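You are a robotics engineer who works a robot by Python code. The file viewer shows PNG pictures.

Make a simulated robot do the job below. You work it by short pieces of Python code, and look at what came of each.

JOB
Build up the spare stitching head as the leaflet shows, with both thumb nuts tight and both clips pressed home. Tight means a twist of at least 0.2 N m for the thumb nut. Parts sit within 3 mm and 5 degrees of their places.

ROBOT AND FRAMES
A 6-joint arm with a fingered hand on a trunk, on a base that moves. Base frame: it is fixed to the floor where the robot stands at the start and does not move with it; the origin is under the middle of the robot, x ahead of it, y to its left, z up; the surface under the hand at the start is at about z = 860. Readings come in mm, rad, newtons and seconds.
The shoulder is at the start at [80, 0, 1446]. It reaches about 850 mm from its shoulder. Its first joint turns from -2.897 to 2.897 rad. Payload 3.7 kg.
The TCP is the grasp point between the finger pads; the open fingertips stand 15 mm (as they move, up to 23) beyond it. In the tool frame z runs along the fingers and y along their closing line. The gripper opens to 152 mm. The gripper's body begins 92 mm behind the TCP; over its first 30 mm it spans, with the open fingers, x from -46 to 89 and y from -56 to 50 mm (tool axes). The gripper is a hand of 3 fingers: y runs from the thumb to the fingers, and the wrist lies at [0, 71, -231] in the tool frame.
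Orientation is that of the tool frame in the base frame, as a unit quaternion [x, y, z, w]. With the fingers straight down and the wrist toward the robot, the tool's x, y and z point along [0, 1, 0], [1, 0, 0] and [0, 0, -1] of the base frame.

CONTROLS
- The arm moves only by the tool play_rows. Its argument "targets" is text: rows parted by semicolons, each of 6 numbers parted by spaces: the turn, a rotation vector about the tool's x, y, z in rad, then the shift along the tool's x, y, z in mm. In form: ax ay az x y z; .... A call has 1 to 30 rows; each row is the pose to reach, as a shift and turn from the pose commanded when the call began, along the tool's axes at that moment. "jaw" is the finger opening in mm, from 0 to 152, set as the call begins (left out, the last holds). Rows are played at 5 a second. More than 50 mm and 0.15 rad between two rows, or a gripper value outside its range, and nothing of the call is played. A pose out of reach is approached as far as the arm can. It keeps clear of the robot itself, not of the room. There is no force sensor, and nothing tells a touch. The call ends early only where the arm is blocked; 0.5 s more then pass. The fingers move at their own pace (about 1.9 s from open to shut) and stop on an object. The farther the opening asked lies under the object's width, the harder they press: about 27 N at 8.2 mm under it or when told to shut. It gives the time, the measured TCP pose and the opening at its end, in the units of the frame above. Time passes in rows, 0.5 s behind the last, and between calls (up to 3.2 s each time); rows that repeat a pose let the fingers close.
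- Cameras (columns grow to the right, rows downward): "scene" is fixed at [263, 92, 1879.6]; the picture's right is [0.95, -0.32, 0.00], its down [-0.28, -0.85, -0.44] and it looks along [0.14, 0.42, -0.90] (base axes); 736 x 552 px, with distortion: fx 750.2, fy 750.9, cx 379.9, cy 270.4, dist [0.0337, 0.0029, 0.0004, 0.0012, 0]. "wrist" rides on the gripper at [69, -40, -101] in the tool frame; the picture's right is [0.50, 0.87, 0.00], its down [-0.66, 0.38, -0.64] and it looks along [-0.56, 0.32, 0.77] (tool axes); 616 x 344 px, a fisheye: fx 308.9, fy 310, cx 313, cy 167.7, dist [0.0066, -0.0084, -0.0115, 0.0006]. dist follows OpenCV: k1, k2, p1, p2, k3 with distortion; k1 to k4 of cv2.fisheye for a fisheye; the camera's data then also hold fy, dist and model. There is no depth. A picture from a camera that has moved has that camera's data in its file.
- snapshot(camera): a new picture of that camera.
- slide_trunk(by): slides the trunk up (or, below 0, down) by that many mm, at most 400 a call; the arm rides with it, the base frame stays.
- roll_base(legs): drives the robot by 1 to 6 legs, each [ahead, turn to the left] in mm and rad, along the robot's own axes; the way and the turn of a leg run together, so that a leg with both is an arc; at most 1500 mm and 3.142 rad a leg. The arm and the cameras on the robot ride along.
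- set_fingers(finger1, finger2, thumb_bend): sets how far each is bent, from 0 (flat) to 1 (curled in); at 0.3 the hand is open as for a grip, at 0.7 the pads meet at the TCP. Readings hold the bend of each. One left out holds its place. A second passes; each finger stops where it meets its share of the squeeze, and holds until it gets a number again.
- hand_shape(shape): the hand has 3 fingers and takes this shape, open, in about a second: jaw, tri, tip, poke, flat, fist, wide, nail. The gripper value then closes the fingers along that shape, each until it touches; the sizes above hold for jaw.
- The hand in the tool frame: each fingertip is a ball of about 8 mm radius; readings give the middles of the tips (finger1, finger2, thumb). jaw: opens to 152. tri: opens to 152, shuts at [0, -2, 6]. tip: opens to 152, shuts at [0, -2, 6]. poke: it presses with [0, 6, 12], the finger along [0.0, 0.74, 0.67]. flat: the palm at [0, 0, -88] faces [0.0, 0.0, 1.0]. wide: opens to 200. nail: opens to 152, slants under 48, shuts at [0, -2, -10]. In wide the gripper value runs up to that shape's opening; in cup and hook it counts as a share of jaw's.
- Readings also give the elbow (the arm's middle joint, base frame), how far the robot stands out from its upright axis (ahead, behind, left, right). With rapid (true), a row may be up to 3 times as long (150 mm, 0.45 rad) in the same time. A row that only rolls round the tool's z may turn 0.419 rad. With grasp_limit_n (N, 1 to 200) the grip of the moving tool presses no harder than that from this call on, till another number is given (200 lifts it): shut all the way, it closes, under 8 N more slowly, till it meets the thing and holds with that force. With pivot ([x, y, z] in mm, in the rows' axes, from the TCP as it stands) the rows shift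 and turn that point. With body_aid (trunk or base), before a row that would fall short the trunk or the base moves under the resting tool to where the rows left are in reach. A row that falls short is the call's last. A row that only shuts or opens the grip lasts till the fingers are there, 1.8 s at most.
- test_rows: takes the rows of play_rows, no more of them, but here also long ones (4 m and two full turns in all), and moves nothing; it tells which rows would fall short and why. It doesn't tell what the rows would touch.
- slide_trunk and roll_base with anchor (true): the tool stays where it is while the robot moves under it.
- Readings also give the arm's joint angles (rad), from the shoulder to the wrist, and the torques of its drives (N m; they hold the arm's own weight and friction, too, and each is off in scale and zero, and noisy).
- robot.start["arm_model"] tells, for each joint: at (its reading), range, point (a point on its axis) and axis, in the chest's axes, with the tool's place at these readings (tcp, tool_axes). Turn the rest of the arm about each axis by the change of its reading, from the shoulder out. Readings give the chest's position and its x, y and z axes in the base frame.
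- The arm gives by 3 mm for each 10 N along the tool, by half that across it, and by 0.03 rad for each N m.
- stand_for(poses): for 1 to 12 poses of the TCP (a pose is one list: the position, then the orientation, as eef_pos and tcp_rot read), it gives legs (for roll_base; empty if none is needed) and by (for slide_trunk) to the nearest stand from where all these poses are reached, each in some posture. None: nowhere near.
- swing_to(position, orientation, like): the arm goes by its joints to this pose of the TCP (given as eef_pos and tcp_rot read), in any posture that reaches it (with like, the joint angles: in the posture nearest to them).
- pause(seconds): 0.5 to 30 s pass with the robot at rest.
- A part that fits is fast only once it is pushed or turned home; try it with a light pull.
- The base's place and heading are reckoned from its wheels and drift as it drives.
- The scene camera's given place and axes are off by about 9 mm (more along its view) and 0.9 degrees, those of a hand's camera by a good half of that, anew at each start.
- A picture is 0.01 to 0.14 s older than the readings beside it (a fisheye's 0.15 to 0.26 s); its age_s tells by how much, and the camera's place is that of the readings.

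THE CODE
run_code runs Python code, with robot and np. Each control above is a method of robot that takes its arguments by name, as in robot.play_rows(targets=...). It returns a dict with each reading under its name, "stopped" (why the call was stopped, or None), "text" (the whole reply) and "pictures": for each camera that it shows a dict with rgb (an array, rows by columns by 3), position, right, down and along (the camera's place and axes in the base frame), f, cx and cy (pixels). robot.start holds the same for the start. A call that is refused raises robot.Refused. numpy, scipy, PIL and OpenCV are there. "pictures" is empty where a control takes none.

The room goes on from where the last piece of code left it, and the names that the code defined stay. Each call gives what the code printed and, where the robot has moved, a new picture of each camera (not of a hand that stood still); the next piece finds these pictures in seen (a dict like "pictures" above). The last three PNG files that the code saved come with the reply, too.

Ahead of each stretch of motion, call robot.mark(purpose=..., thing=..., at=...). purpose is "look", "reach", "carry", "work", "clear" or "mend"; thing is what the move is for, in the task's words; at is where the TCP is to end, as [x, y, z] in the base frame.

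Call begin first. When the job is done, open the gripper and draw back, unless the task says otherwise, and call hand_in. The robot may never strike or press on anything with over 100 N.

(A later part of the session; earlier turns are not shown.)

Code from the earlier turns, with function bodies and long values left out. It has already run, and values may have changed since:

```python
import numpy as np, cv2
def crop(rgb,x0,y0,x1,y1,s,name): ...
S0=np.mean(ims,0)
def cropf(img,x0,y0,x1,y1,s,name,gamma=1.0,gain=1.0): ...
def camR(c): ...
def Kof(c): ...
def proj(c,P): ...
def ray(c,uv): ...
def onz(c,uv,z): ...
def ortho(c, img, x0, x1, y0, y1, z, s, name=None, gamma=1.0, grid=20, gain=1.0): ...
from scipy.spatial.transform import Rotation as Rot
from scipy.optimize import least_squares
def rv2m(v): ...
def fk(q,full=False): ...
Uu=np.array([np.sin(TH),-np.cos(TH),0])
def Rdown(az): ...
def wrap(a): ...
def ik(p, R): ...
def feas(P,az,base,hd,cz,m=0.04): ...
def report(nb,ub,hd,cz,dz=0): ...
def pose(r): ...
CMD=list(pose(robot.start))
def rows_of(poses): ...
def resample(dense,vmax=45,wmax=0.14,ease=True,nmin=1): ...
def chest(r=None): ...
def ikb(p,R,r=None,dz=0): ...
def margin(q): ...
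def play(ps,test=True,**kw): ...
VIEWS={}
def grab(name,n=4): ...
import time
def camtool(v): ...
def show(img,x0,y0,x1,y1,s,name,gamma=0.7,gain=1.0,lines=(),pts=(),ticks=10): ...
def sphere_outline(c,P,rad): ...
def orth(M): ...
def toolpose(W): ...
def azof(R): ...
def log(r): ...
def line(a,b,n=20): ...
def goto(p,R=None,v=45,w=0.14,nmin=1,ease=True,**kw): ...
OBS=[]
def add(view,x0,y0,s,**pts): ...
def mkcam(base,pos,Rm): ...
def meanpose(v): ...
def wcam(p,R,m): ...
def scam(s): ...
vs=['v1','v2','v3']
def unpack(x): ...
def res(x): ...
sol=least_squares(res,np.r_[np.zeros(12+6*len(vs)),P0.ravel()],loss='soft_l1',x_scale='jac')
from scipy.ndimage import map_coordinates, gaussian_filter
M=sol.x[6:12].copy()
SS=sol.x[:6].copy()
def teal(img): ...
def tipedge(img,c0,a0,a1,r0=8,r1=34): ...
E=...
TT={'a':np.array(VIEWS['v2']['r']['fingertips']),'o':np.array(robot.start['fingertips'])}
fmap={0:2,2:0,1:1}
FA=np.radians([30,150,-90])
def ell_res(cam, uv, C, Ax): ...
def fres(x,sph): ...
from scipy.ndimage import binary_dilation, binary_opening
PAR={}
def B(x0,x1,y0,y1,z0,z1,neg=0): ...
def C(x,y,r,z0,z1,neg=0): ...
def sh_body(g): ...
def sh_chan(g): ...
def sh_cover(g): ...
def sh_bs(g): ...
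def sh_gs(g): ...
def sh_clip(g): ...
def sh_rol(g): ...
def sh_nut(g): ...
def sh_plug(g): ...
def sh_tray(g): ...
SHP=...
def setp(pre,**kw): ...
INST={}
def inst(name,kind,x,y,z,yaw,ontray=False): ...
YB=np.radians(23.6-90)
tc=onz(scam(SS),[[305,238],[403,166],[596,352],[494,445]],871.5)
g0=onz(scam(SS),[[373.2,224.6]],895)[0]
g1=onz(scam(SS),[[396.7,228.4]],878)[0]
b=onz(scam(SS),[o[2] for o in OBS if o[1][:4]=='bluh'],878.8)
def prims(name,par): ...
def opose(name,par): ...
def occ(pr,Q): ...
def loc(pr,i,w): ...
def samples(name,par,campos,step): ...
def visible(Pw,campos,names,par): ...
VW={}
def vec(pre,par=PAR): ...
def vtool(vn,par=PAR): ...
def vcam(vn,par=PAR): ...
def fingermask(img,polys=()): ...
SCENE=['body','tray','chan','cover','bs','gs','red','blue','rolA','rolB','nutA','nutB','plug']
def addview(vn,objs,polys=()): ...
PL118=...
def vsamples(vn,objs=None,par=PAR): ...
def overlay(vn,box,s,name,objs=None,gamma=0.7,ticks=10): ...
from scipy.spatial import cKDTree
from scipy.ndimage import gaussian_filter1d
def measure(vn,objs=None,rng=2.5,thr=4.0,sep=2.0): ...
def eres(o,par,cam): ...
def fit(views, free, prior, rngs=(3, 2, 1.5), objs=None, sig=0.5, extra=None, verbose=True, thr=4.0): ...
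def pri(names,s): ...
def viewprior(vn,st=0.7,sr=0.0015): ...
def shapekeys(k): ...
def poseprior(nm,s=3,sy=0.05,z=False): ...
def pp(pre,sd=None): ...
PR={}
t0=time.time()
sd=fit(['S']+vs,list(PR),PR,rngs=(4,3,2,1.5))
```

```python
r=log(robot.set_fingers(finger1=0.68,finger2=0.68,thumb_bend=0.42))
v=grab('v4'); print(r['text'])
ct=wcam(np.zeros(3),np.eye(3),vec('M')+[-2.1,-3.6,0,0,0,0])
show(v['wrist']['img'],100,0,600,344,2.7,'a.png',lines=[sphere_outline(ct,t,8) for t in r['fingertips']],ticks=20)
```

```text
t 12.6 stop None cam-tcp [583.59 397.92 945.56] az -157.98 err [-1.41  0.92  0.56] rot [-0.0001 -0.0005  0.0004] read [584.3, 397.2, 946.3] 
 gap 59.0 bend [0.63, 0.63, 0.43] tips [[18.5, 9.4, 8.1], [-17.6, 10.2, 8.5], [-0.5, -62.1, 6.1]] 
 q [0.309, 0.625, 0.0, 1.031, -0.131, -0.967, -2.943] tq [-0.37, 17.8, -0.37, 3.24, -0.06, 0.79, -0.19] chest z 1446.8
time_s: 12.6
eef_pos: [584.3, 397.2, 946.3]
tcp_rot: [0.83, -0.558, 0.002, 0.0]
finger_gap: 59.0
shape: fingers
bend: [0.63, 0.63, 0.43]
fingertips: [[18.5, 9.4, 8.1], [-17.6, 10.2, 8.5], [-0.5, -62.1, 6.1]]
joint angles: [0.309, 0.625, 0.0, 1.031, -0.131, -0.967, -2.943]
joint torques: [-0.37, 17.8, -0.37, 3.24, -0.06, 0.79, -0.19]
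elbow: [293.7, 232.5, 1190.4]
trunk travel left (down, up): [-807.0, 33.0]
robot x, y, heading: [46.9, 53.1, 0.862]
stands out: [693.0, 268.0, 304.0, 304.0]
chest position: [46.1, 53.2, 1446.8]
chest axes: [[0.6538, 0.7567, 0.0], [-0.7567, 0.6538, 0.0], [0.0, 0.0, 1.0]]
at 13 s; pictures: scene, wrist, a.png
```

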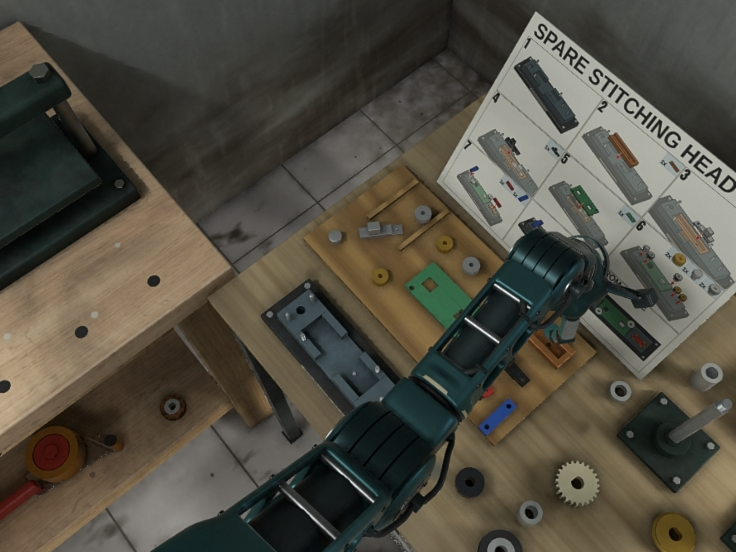

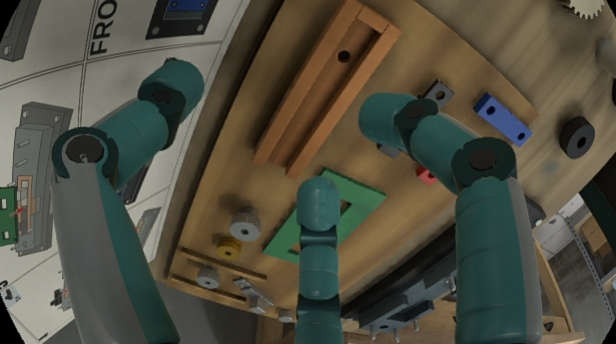

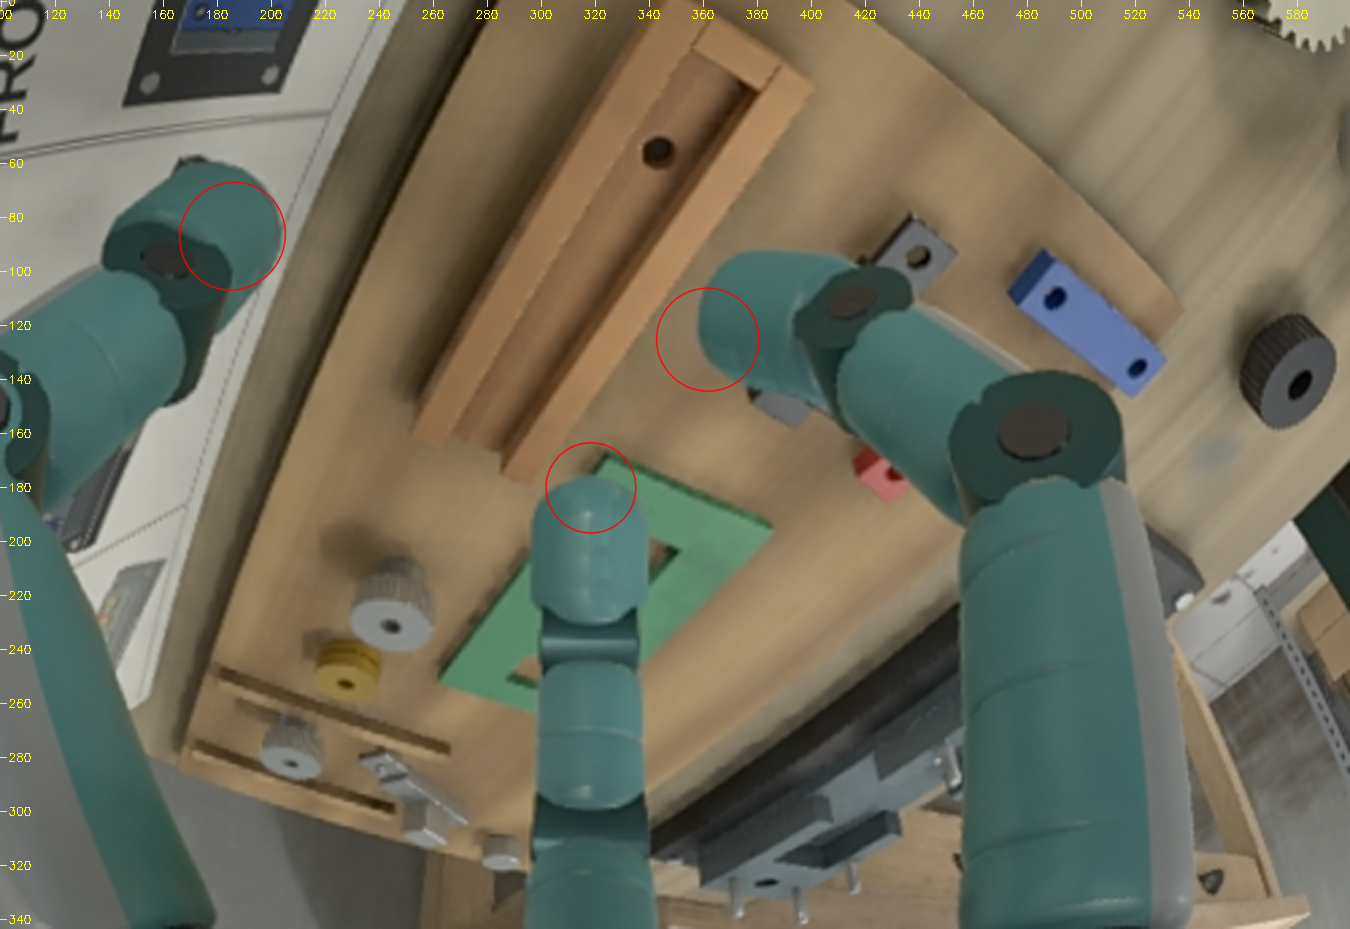

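```python
r=robot.snapshot(camera='wrist'); print(r['text']); print(r.keys())
v=grab('v4')
show(v['wrist']['img'],100,0,600,344,2.7,'a.png',ticks=20)
```

```text
taken
dict_keys(['stopped', 'text', 'taken', 'pictures'])
at 13 s; pictures: a.png
```

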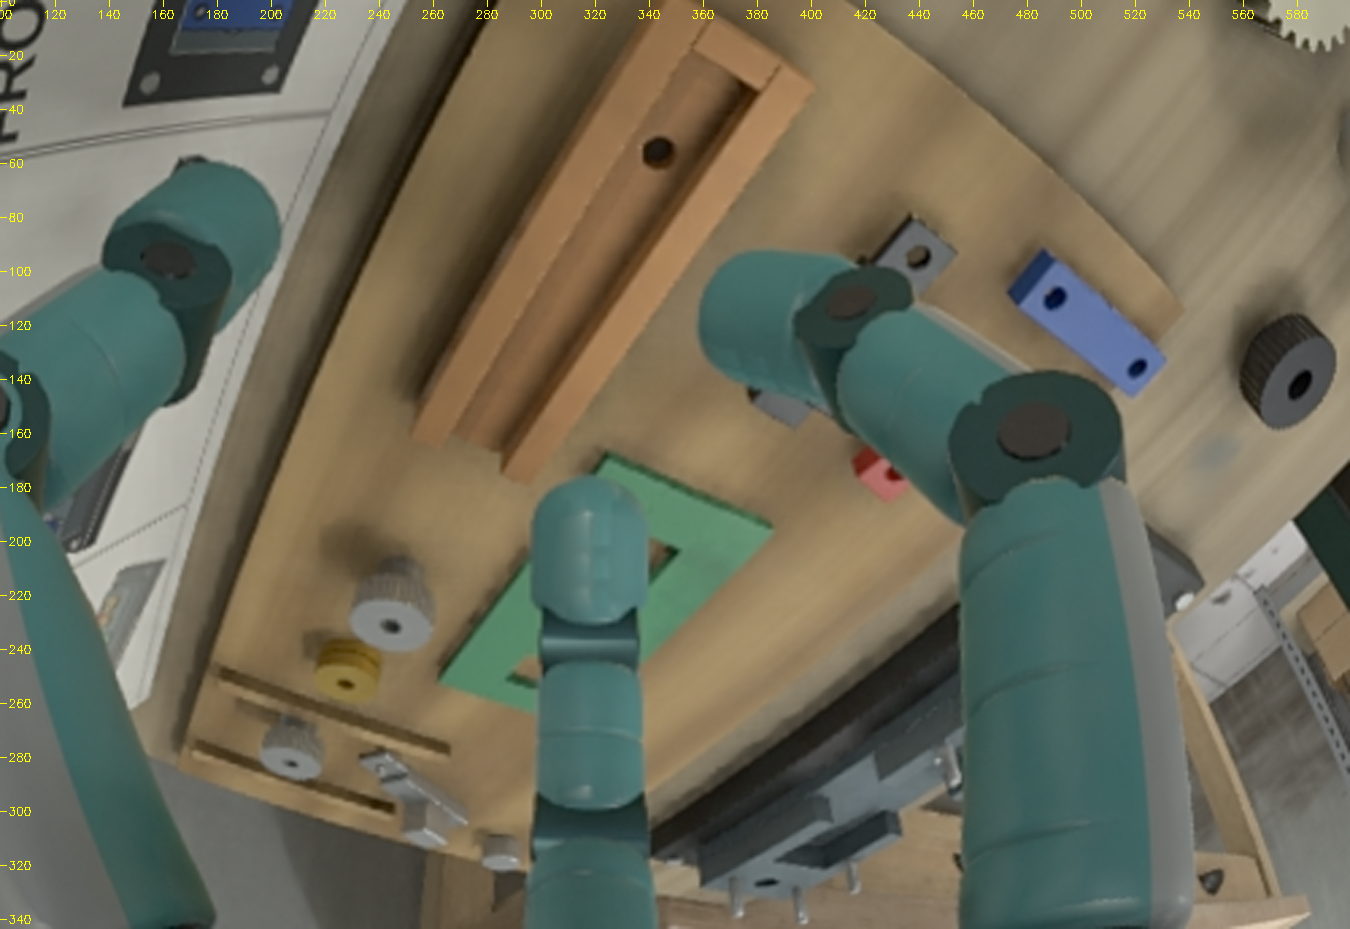

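```python
def set_mount(dt,Rref):
    d=Rref@(np.array(dt)-vec('M')[:3])
    for k,x in zip('abc',dt): PAR['M.'+k]=float(x)
    for nm in INST:
        PAR['@%s.x'%nm]+=d[0];PAR['@%s.y'%nm]+=d[1]
        if not INST[nm][1]: PAR['@%s.z'%nm]+=d[2]
    for k,x in zip('abc',d): PAR['S.'+k]+=x
set_mount([-2.1,-3.6,1.5],Rdown(202))
setp('body',sa=50.9,sb=23.6,sr=2.8,sh=17.5,pr=2.7,lh=20.5,rh=21,gr=2.5,lb=21.1); setp('gs',hr=2.2,ph=7.3,w=7.6,lw=6.2,ll=8.5)
def O(nm,a=0,b=0,c=0):
    t,R=opose(nm,PAR); return t+R@[a,b,c]
def yawd(nm): return np.degrees(PAR['@%s.yaw'%nm])
az=yawd('chan')+270; print(az,O('chan'),PAR['@tray.z'])
tgt=O('chan',0,-24,14+25); print(tgt,ikb(tgt,Rdown(az)),ikb(tgt-[0,0,25],Rdown(az)))
robot.mark(purpose='reach',thing='copper channel',at=(tgt-[0,0,25]).round().tolist())
r=goto(tgt,az,v=16); v=grab('v5')
ct=wcam(np.zeros(3),np.eye(3),vec('M'))
show(v['wrist']['img'],100,0,600,344,2.7,'a.png',lines=[sphere_outline(ct,t,8) for t in r['fingertips']],ticks=20)
```

```text
203.4844721832593 [578.14613708 401.32487507 869.95596759] 869.9559675929461
[556.13410253 391.76086258 908.95596759] [ 0.2916758   0.53141766  1.06291749 -0.1277882  -0.90641652 -2.94213748] [ 0.2916758   0.548652    0.93603752 -0.14063944 -0.79775139 -2.92264778]
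t 13.9 stop None cam-tcp [556.1  393.17 909.91] az -156.71 err [-0.04  1.41  0.95] rot [-0.0014 -0.0003 -0.0033] read [555.7, 391.4, 911.1] 
 gap 54.1 bend [0.68, 0.68, 0.43] tips [[11.6, 6.0, 6.3], [-11.3, 6.3, 6.6], [-0.5, -62.1, 6.1]] 
 q [0.29, 0.529, 0.0, 1.072, -0.134, -0.913, -2.936] tq [-0.95, 15.94, -0.36, 3.42, -0.12, 0.71, -0.12] chest z 1446.8
at 14 s; pictures: scene, wrist, a.png
```

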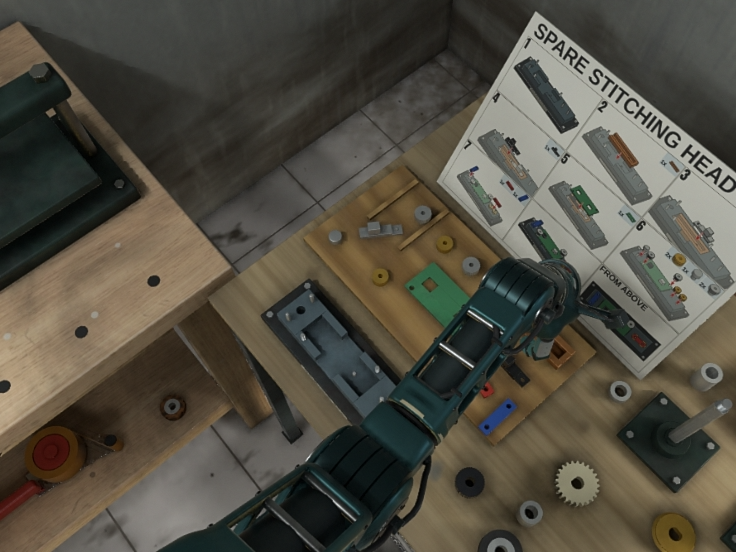

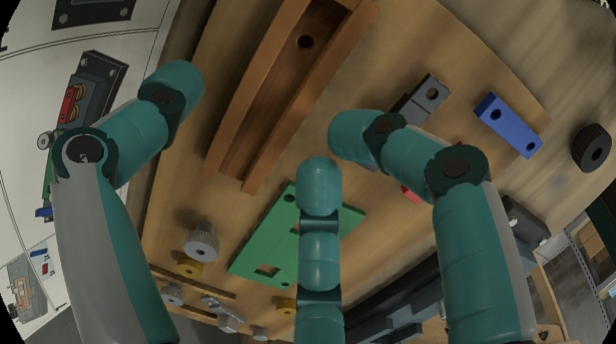

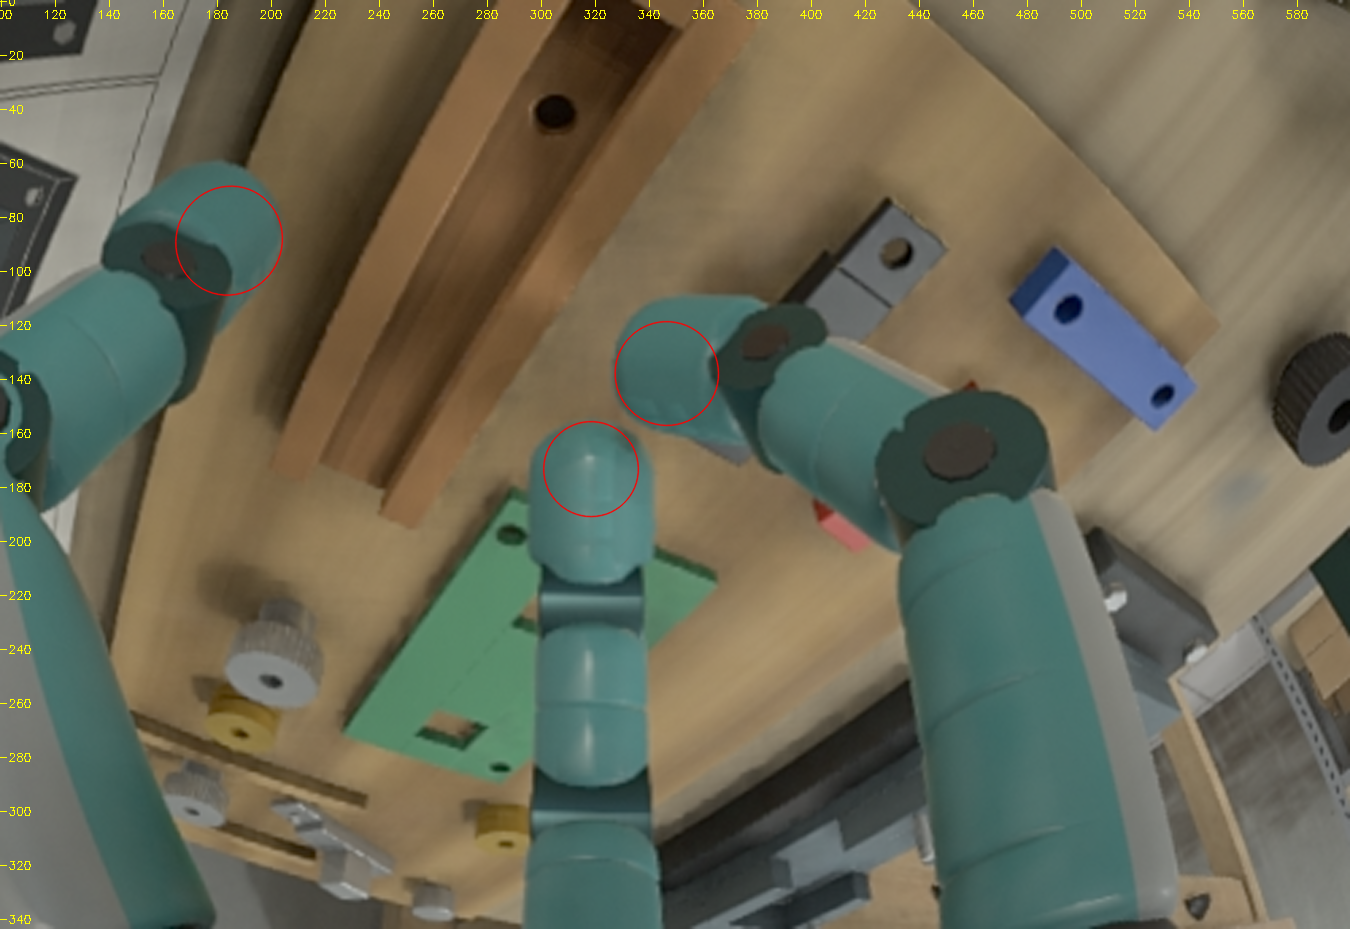

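```python
def capt(uv,f,off):
    er=np.array([np.cos(FA[f]),np.sin(FA[f]),0]); et=np.cross([0,0,1],er); et*=np.sign(ct['position']@et)
    d=ray(ct,uv)[0]; t=(off-ct['position']@et)/(d@et); X=ct['position']+t*d; return np.round([X@er,X[2]],1)
print('f1 r13',capt([383,126],0,9),capt([455,166],0,10))
print('f1 r68',capt([505,87],0,9),capt([555,155],0,10))
print('f1 r84',capt([521.5,80.5],0,9),capt([550,155],0,10))
print('th r62',capt([162,95.5],2,9),capt([84,149],2,10))
print('th r68',capt([147,88.5],2,9),capt([80,149],2,10))
print('th r84',capt([117,75],2,9),capt([93,148],2,10))
def automask(vn):
    # finger links as capsules from the tip readings
    r=VIEWS[vn]['r']; c_=wcam(np.zeros(3),np.eye(3),vec('M')); polys=[]
    for f,t in enumerate(r['fingertips']):
        t=np.array(t); er=np.array([np.cos(FA[f]),np.sin(FA[f]),0]); rad=t@er
        j2=t+er*np.interp(rad,[13,62,68,84],SL2[0])+np.array([0,0,np.interp(rad,[13,62,68,84],SL2[1])])
        j1=t+er*np.interp(rad,[13,62,68,84],SL1[0])+np.array([0,0,np.interp(rad,[13,62,68,84],SL1[1])])
        j0=er*35+[0,0,-90]
        for a,b,ra,rb in((t,j2,10.5,11.5),(j2,j1,11.5,13),(j1,j0,13,14)):
            pts=np.vstack([sphere_outline(c_,a+(b-a)*s,ra+(rb-ra)*s) for s in np.linspace(0,1,4)])
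            polys.append(cv2.convexHull(np.clip(pts,-500,1200).astype(np.int32))[:,0])
    return polys
```

```text
f1 r13 [30.  -8.7] [ 45.6 -40.7]
f1 r68 [ 75.1 -15.8] [ 71.4 -51.3]
f1 r84 [ 82. -16.] [ 70.2 -50.6]
th r62 [ 64.2 -17.8] [ 72.  -51.9]
th r68 [ 69.9 -17.7] [ 72.9 -52.5]
th r84 [ 81.7 -17.8] [ 70.2 -50.4]
at 14 s; pictures: none, as the robot has not moved
```

```python
SL2=([17,4,4,-2],[-15,-23,-23,-23]); SL1=([33,10,4,-14],[-47,-58,-58,-57])
def localize(vn,objs=None,rngs=(4,2.5,1.5),extra_free={},st=1.0,sr=0.002,verbose=False):
    addview(vn,SCENE,automask(vn))
    pr=viewprior(vn,st,sr); pr.update(extra_free)
    sd=fit([vn],list(pr),pr,rngs=rngs,objs=objs,verbose=verbose)
    p,R=vtool(vn); cp,cR=VIEWS[vn]['cmd']
    print(vn,'seen tcp',p.round(2),'az %.2f'%azof(R),'seen-cmd',(p-cp).round(2),Rot.from_matrix(R@cR.T).as_rotvec().round(4),'seen-read',vec('#'+vn).round(4),'sd',[round(float(sd['#%s.%s'%(vn,k)]),2) for k in 'abc'])
    return p,R
p5,R5=localize('v5')
for k in vs: print(k,(vtool(k)[0]-VIEWS[k]['cmd'][0]).round(2))
overlay('v5',(140,0,570,344),3.2,'a.png',ticks=20)
t,R=opose('chan',PAR); print(R5.T@(t-p5),R5.T@R)
```

```text
v5 seen tcp [554.98 391.23 909.97] az -156.67 seen-cmd [-1.15 -0.53  1.01] [-0.0007 -0.0031 -0.0028] seen-read [-0.9147 -1.0602 -0.5345 -0.0006 -0.0038  0.0001] sd [0.03, 0.04, 0.06]
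v1 [-0.16  1.22  0.91]
v2 [-1.2  -0.37  1.09]
v3 [-1.05  0.16  0.97]
[ -0.17694103 -25.16546469  40.07907434] [[ 0.99999441 -0.00275728  0.00189086]
 [-0.00275244 -0.99999295 -0.002555  ]
 [ 0.0018979   0.00254979 -0.99999495]]
at 14 s; pictures: a.png
```

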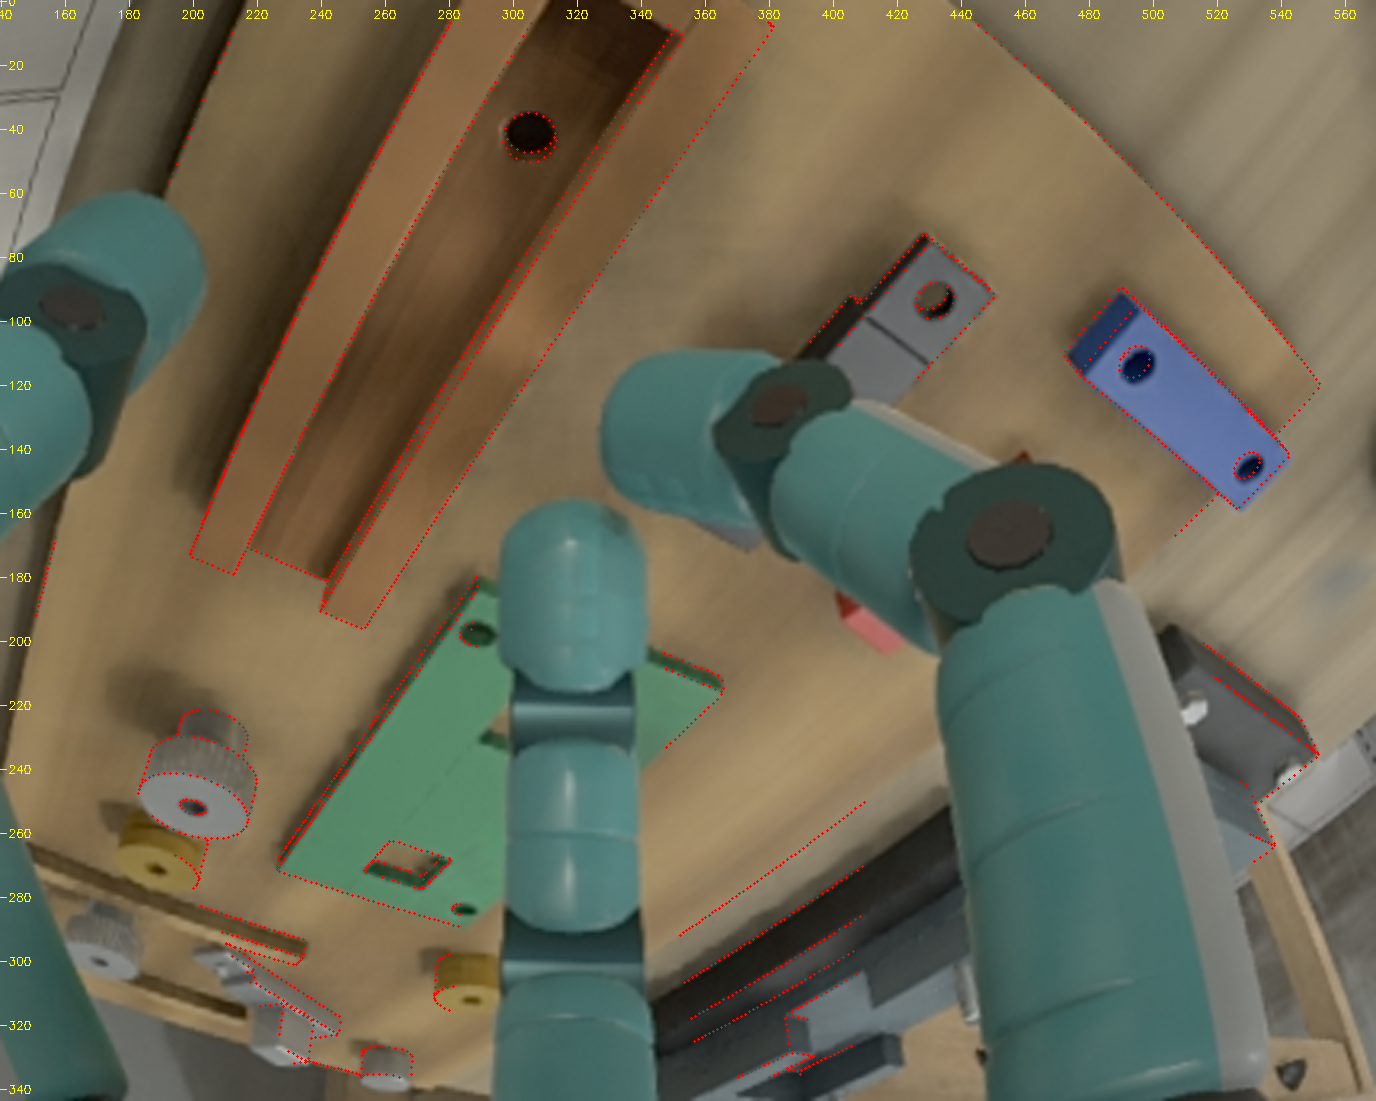

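```python
def resync(vn,rot=False):
    p,R=vtool(vn); cp,cR=VIEWS[vn]['cmd']; assert np.allclose(cp,CMD[0])
    CMD[0]=p.copy()
    if rot: CMD[1]=R.copy()
resync('v5')
tgt=O('chan',0,-22.3,15.4)
r=goto(tgt,az+0.1,v=12,grasp_limit_n=16); v=grab('v6')
p6,R6=localize('v6'); t,R=opose('chan',PAR); print(R6.T@(t-p6))
overlay('v6',(140,0,570,344),3.2,'a.png',ticks=20)
```

```text
t 15.2 stop None cam-tcp [558.88 393.5  885.33] az -156.08 err [ 1.19  1.07 -0.02] rot [-0.0031 -0.0003  0.0058] read [557.3, 391.4, 886.1] 
 gap 54.1 bend [0.68, 0.68, 0.43] tips [[11.6, 6.0, 6.3], [-11.3, 6.3, 6.6], [-0.5, -62.1, 6.1]] 
 q [0.291, 0.557, 0.0, 0.925, -0.138, -0.796, -2.93] tq [0.24, 16.57, -0.42, 3.47, 0.01, 0.71, -0.19] chest z 1446.8
v6 seen tcp [557.53 392.22 885.94] az -156.71 seen-cmd [-0.17 -0.22  0.58] [-0.0018 -0.0031 -0.0052] seen-read [-0.5643 -0.2344  0.2228  0.0011 -0.0027 -0.0102] sd [0.02, 0.03, 0.05]
[ -0.26038368 -22.50583434  16.03014008]
at 15 s; pictures: scene, wrist, a.png
```

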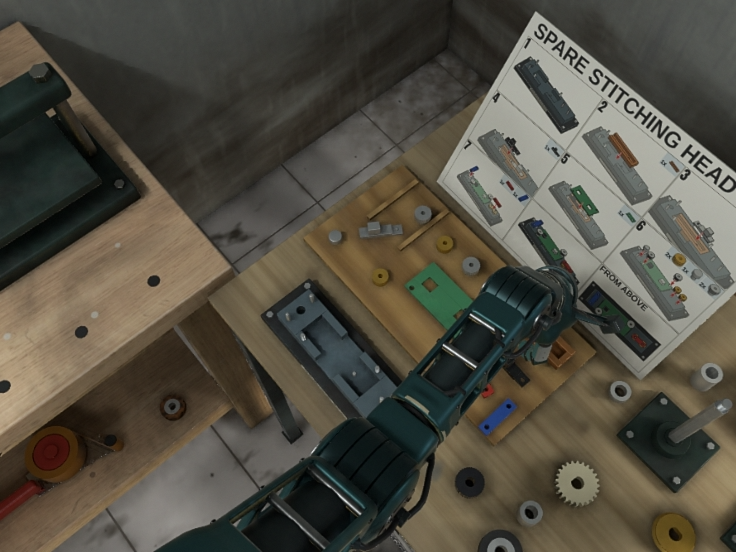

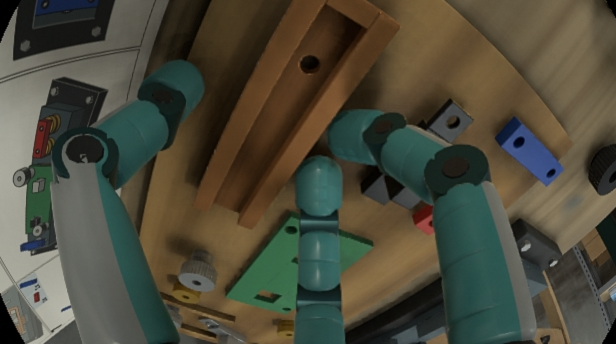

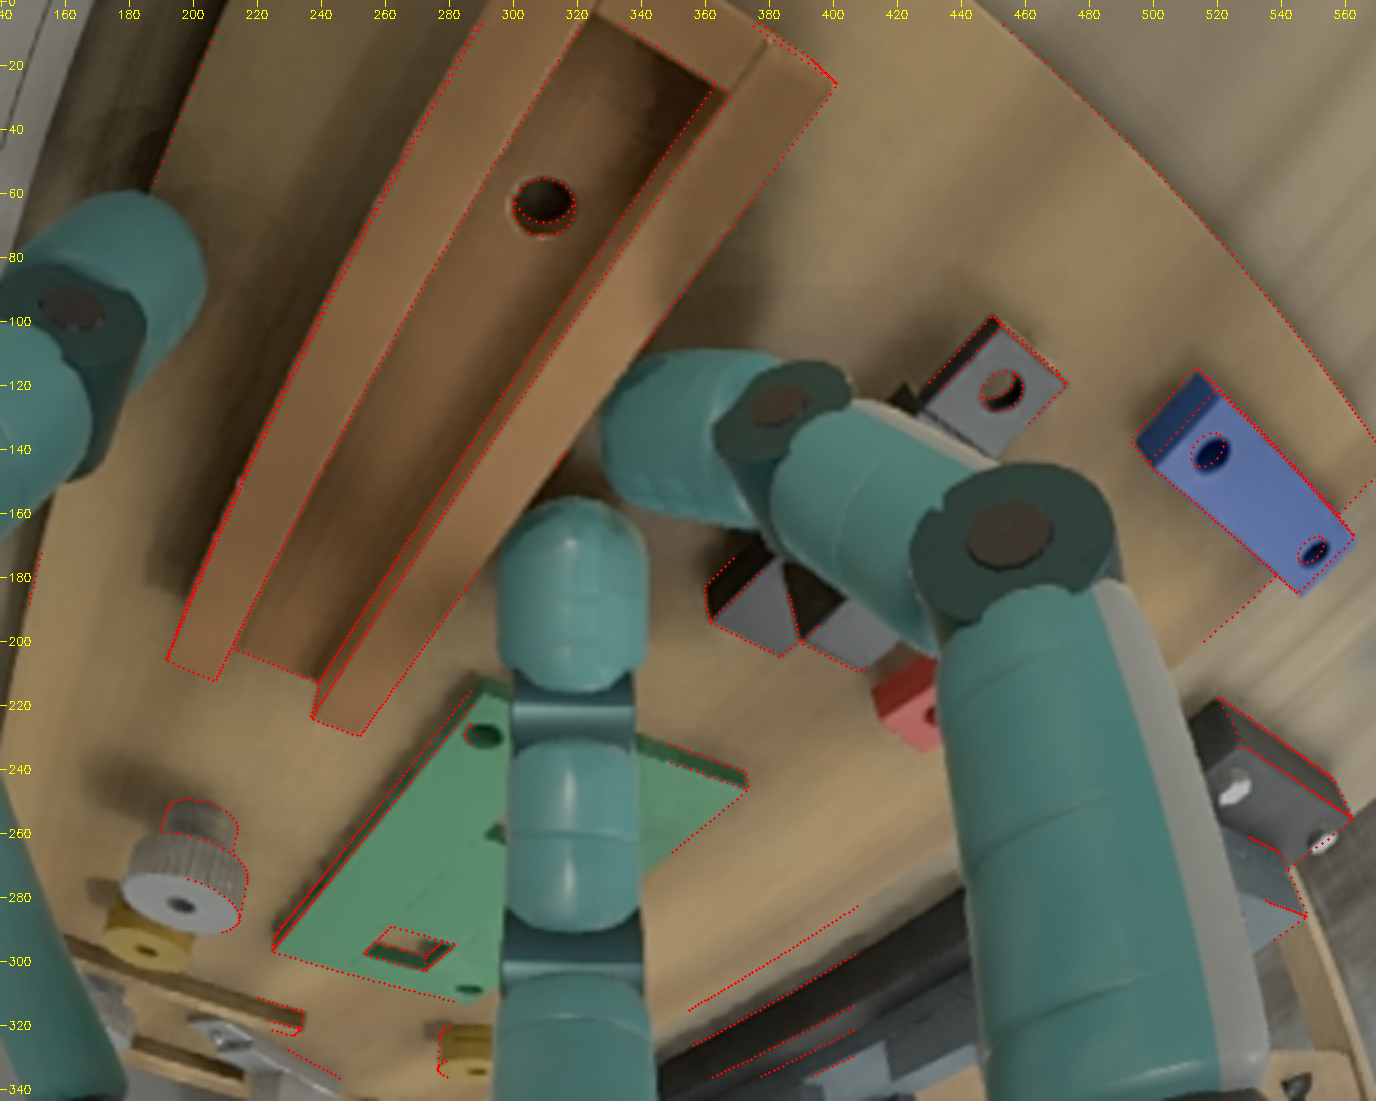

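```python
r=log(robot.set_fingers(finger1=0.69,finger2=0.69,thumb_bend=0.62)); v=grab('v7')
show(v['wrist']['img'],140,0,570,344,3.2,'a.png',ticks=20)
```

```text
t 16.4 stop None cam-tcp [558.54 393.58 887.03] az -156.16 err [0.84 1.14 1.67] rot [ 0.0008 -0.0032  0.0044] read [558.9, 393.7, 886.3] 
 gap 33.0 bend [0.68, 0.68, 0.55] tips [[10.2, 6.1, 6.4], [-10.5, 6.9, 5.8], [0.7, -41.0, 8.6]] 
 q [0.291, 0.555, 0.0, 0.932, -0.138, -0.794, -2.93] tq [-0.53, 14.34, -0.31, 2.33, 0.0, 0.21, -0.17] chest z 1446.9
at 16 s; pictures: scene, wrist, a.png
```

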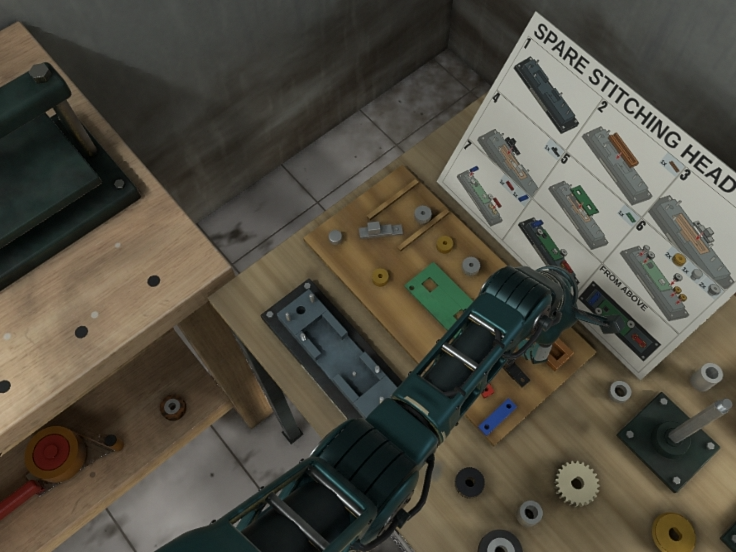

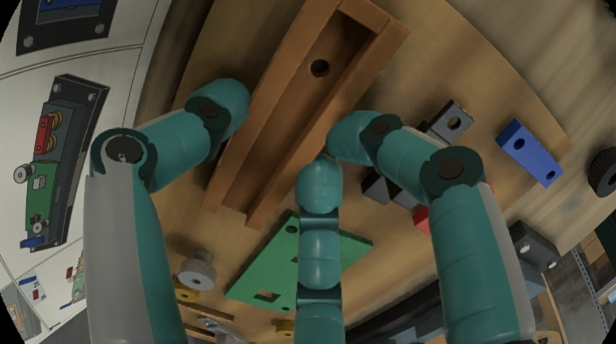

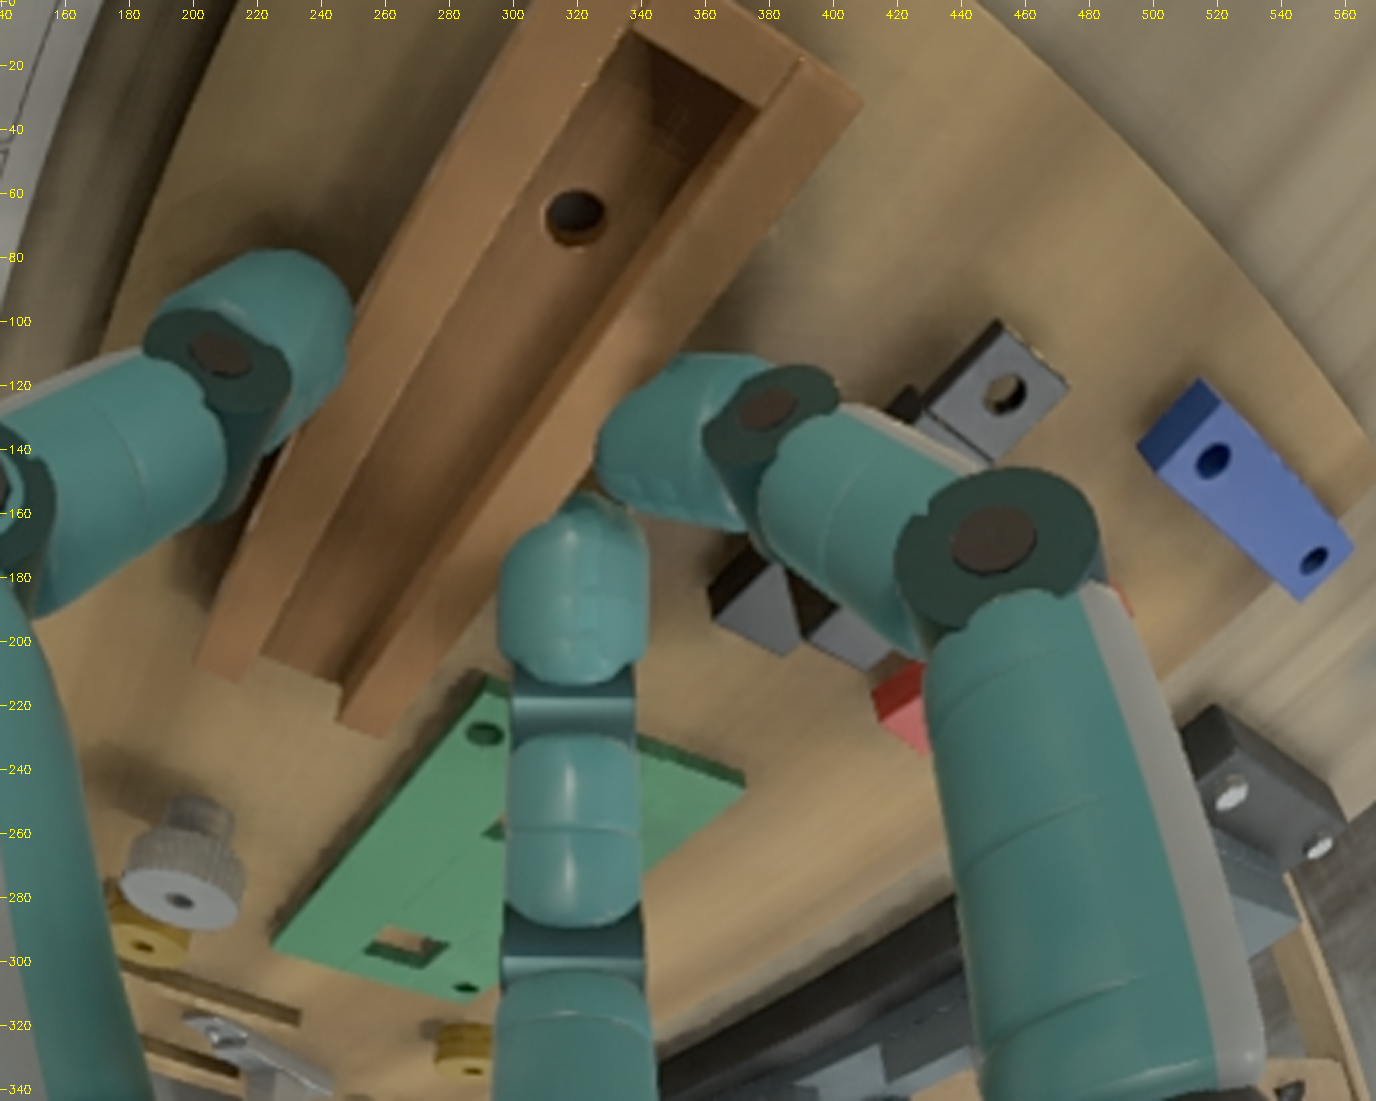

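```python
robot.mark(purpose='carry',thing='copper channel',at=O('body',0,-19,2).round().tolist())
r=goto(CMD[0]+[0,0,36],v=14); v=grab('v8')
def automask(vn):
    r=VIEWS[vn]['r']; c_=wcam(np.zeros(3),np.eye(3),vec('M')); polys=[]
    for f,t in enumerate(r['fingertips']):
        t=np.array(t); er=np.array([np.cos(FA[f]),np.sin(FA[f]),0]); rad=t@er; xs=[13,41,62,68,84]
        j2=t+er*np.interp(rad,xs,[17,10,4,4,-2])+np.array([0,0,np.interp(rad,xs,[-15,-21,-23,-23,-23])])
        j1=t+er*np.interp(rad,xs,[33,21,10,4,-14])+np.array([0,0,np.interp(rad,xs,[-47,-56,-58,-58,-57])])
        j0=er*50+[0,0,-100]
        for a,b,ra,rb in((t,j2,7.5,10.5),(j2,j1,10.5,12),(j1,j0,12,12)):
            pts=np.vstack([sphere_outline(c_,a+(b-a)*s,ra+(rb-ra)*s) for s in np.linspace(0,1,4)])
            polys.append(cv2.convexHull(np.clip(pts,-500,1200).astype(np.int32))[:,0])
    return polys
def addview(vn,objs,polys=None,use_cmd=True):
    v=VIEWS[vn]; p,R=meanpose(v); img=v['wrist']['img']
    if use_cmd: p,R=v['cmd']
    VW[vn]=dict(kind='W',img=img,mask=fingermask(img,automask(vn) if polys is None else polys),p=p.copy(),R=R.copy(),objs=list(objs)); setp('#'+vn,a=0,b=0,c=0,d=0,e=0,f=0)
show(v['wrist']['img'],140,0,570,344,3.2,'a.png',ticks=20,lines=[np.vstack([p,p[:1]]) for p in automask('v8')])
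```

```text
t 17.5 stop None cam-tcp [558.49 393.26 922.12] az -156.15 err [0.79 0.82 0.77] rot [-0.0023  0.0051  0.0046] read [559.0, 392.6, 922.2] 
 gap 33.0 bend [0.68, 0.68, 0.56] tips [[10.2, 6.1, 6.4], [-8.4, 4.4, 6.2], [-0.2, -40.9, 9.2]] 
 q [0.293, 0.536, 0.0, 1.101, -0.12, -0.949, -2.958] tq [-0.14, 18.78, -0.5, 4.27, -0.04, 1.05, -0.22] chest z 1446.0
at 18 s; pictures: scene, wrist, a.png
```

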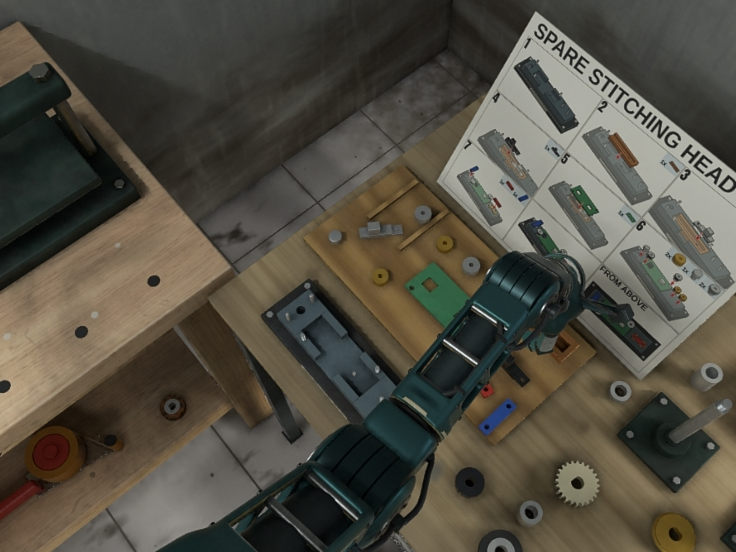

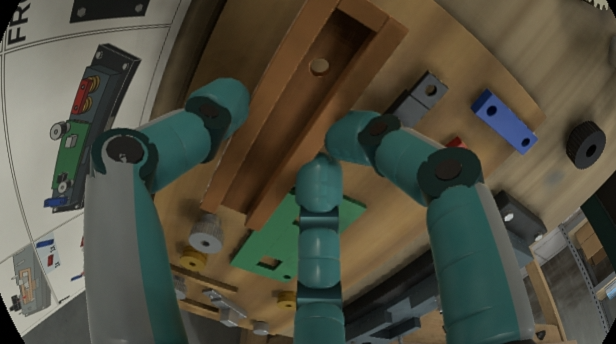

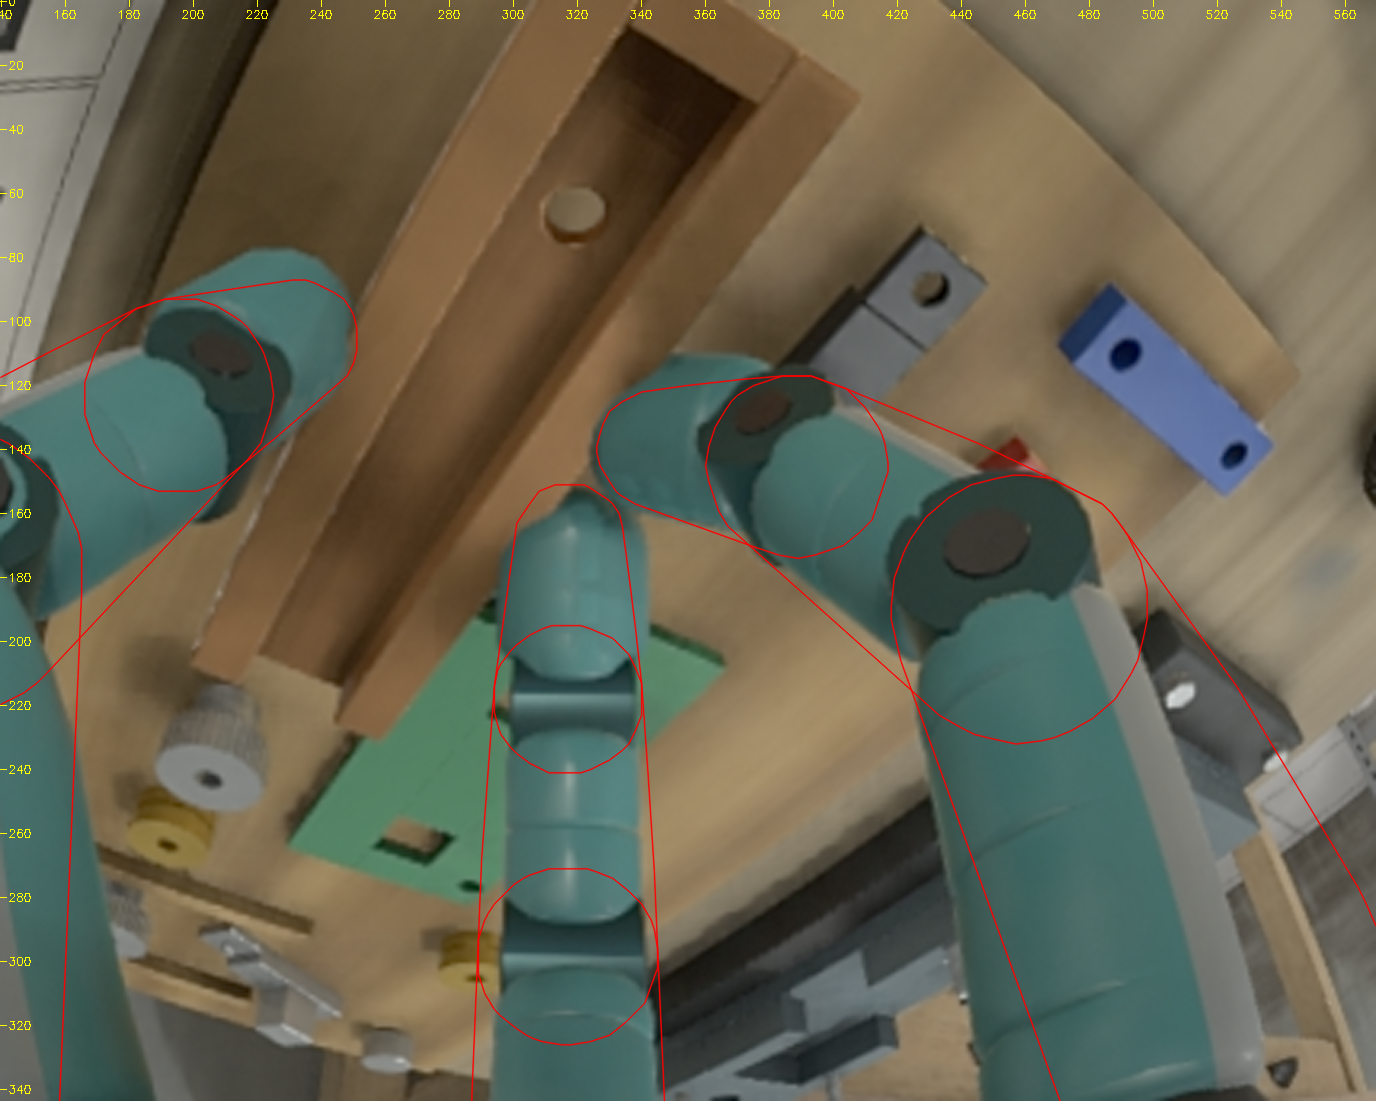

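```python
dsync=np.array([-1.15,-0.53,1.01])
for k in ['v1','v2','v3','v4','v5']:
    cp,cR=VIEWS[k]['cmd']; VIEWS[k]['cmd']=(cp+dsync,cR)
VIEWS['v1']['cmd']=(np.array([362.0,402.3,1010.0])+dsync,Rdown(204.0))
def rebase(vn,objs=None,polys=None):
    p,R=vtool(vn); addview(vn,objs or VW[vn]['objs'],polys)
    d=np.r_[p-VW[vn]['p'],Rot.from_matrix(R@VW[vn]['R'].T).as_rotvec()]; setp('#'+vn,**dict(zip('abcdef',d)))
for k in vs: rebase(k,polys=PL118)
for k in ['v5','v6']: rebase(k)
def setpose(nm,t,R):
    yaw=np.arctan2(R[1,0]-R[0,1],R[0,0]+R[1,1]); e=Rot.from_matrix(rv2m([0,0,-yaw])@R).as_rotvec()
    setp('@'+nm,x=t[0],y=t[1],z=t[2]-(PAR['@tray.z'] if INST[nm][1] else 0),yaw=yaw,rx=e[0],ry=e[1])
def newinst(nm,kind,t,R): INST[nm]=(kind,False); setpose(nm,t,R)
def heldprior(nm,st=2,sr=0.03,syaw=None):
    d=pri(['@%s.%s'%(nm,k) for k in 'xyz'],st); d.update(pri(['@%s.%s'%(nm,k) for k in('rx','ry')],sr))
    if INST[nm][0] not in('rol','nut','plug'): d.update(pri(['@%s.yaw'%nm],syaw or sr))
    return d
def inhand(vn,nm):
    p,R=vtool(vn); t,Ro=opose(nm,PAR); return R.T@(t-p),R.T@Ro
FLIP=np.diag([1.,-1,-1])
def pinhand(vn,nm):
    t,R=inhand(vn,nm); print(nm,'in hand',t.round(2),'rot deg',np.degrees(Rot.from_matrix(R@FLIP).as_rotvec()).round(2)); return t,R
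SCENE.remove('chan')
cp,cR=VIEWS['v8']['cmd']; newinst('chan8','chan',cp+cR@[0,-17.5,16],cR@FLIP)
addview('v8',SCENE+['chan8'])
pr=viewprior('v8',1,0.004); pr.update(heldprior('chan8'))
fit(['v8'],list(pr),pr,rngs=(5,3,2)); pinhand('v8','chan8')
PR={}
for k in SHP: PR.update(pri(shapekeys(k),1.0))
for k in ['body.sa','body.sb','body.sr','body.sh','body.pr','body.lh','body.rh','body.gr','body.lb','gs.hr','gs.ph']: PR.pop(k)
for nm in SCENE+['chan']: PR.update(poseprior(nm,z=nm in('body','tray')))
PR.update({'S.'+k:(0,12 if k in 'abc' else 0.02) for k in 'abcdef'}); PR.update({'M.'+k:(0,0.01) for k in 'def'})
GV=['v1','v2','v3','v5','v6','v8']
for k in GV: PR.update(viewprior(k,0.4,0.002))
PR.update(heldprior('chan8'))
sd=fit(['S']+GV,list(PR),PR,rngs=(3,2,1.5,1.5))
for k in SHP: pp(k)
for k in SCENE+['chan']: pp('@'+k)
print(vec('M'),vec('S')); 
for k in GV: print(k,vec('#'+k).round(4))
H=pinhand('v8','chan8')
overlay('v8',(140,0,570,344),3.2,'a.png',ticks=20); overlay('v6',(140,0,570,344),3.2,'b.png',ticks=20); overlay('v1',(215,0,480,235),5,'c.png')
```

```text
rng 5 n 2687 med 1.282
rng 3 n 2677 med 0.277
rng 2 n 2684 med 0.257
chan8 in hand [ -0.17 -18.42  17.5 ] rot deg [ 0.   -0.92 -0.22]
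rng 3 n 20143 med 0.203
rng 2 n 19998 med 0.187
rng 1.5 n 19719 med 0.178
rng 1.5 n 19705 med 0.177
body aL=-105.45 aR=136.42 hw=29.02 h=22.24 pl=63.11 pw=18.28 pd=14.04 nh=18.95 ha=-87.57 hr=6.04 lb=21.10 pr=2.70 lh=20.50 sa=50.90 sb=23.60 sr=2.80 sh=17.50 r1=87.53 r2=117.89 rh=21.00 ga=30.66 gr=2.50 gh=-9.77 bL=-127.90 bR=158.14 bw=44.62 bh=15.17
chan l=62.04 w=17.51 h=12.60 gl=54.45 gw=8.63 f=4.46 ha=30.18 hr=3.75
cover l=61.23 w=29.14 h=4.48 a0=-46.80 a1=-27.90 b0=20.64 b1=41.76 ww=8.69 ha=50.87 hb=23.78 hr=3.46
bs a0=-22.81 a1=24.23 a2=40.39 w=7.74 h=7.72 t=4.24 ll=7.74 lw=6.03 lh=23.69 ha=33.39 hr=3.28
gs a0=22.29 a1=-26.93 a2=-42.96 w=8.38 h=7.22 t=3.21 ll=8.97 lw=7.03 lh=23.51 ha=-33.38 hr=2.20 ph=7.30
red l=23.90 w=7.88 h=7.55 ha=15.10 hr=3.20
blue l=29.12 w=7.88 h=7.56 ha=21.21 hr=3.35
rol r=12.05 h=11.78 hr=2.93
nut r=12.83 h=21.85 s=11.87 sr=8.38 hr=3.02
plug r=10.12 h=13.65 s=1.15 sr=5.11
tray l=206.46 w=100.42 h=4.49 ra=-165.97 rb=-95.57 rw=3.92 r0=-4.04 r1=95.71 rh=6.22
@body x=303.95 y=437.55 z=897.59 yaw=-66.37 rx=0.00 ry=0.00
@tray x=476.86 y=494.34 z=869.57 yaw=-66.30 rx=0.00 ry=0.00
@cover x=475.30 y=476.66 z=0.00 yaw=-65.90 rx=0.00 ry=0.00
@bs x=523.41 y=366.94 z=0.00 yaw=-68.67 rx=0.00 ry=0.00
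@gs x=407.22 y=618.40 z=0.00 yaw=170.54 rx=0.00 ry=0.00
@red x=479.15 y=353.19 z=0.00 yaw=-76.90 rx=0.00 ry=0.00
@blue x=484.37 y=298.21 z=0.00 yaw=24.89 rx=0.00 ry=0.00
@rolA x=501.97 y=565.52 z=0.00 yaw=0.00 rx=0.00 ry=0.00
@rolB x=393.77 y=542.42 z=0.00 yaw=0.00 rx=0.00 ry=0.00
@nutA x=524.30 y=515.76 z=0.00 yaw=0.00 rx=0.00 ry=0.00
@nutB x=484.58 y=618.62 z=0.00 yaw=0.00 rx=0.00 ry=0.00
@plug x=348.67 y=624.44 z=0.00 yaw=0.00 rx=0.00 ry=0.00
@chan x=578.07 y=401.18 z=0.00 yaw=-66.33 rx=0.00 ry=0.00
[-2.1        -3.6         1.5         0.00066922 -0.01176211  0.01343517] [ 0.03506384  9.15569508 -0.32596433  0.01557095  0.01417637  0.01946004]
v1 [ 0.611   0.5191 -0.1963 -0.0009  0.0001  0.0006]
v2 [-0.4816 -0.15    0.6716 -0.0002  0.002   0.0026]
v3 [0.1364 0.6356 0.4308 0.0009 0.0016 0.0014]
v5 [ 0.0577 -0.2371  0.5926 -0.     -0.0015 -0.0027]
v6 [-0.1503 -0.4242  0.8653  0.0001 -0.0008 -0.0051]
v8 [-0.0096 -0.2927 -2.3601  0.0001 -0.0011  0.0043]
chan8 in hand [  0.01 -18.33  18.  ] rot deg [-0.38 -0.8  -0.37]
at 18 s; pictures: a.png, b.png, c.png
```

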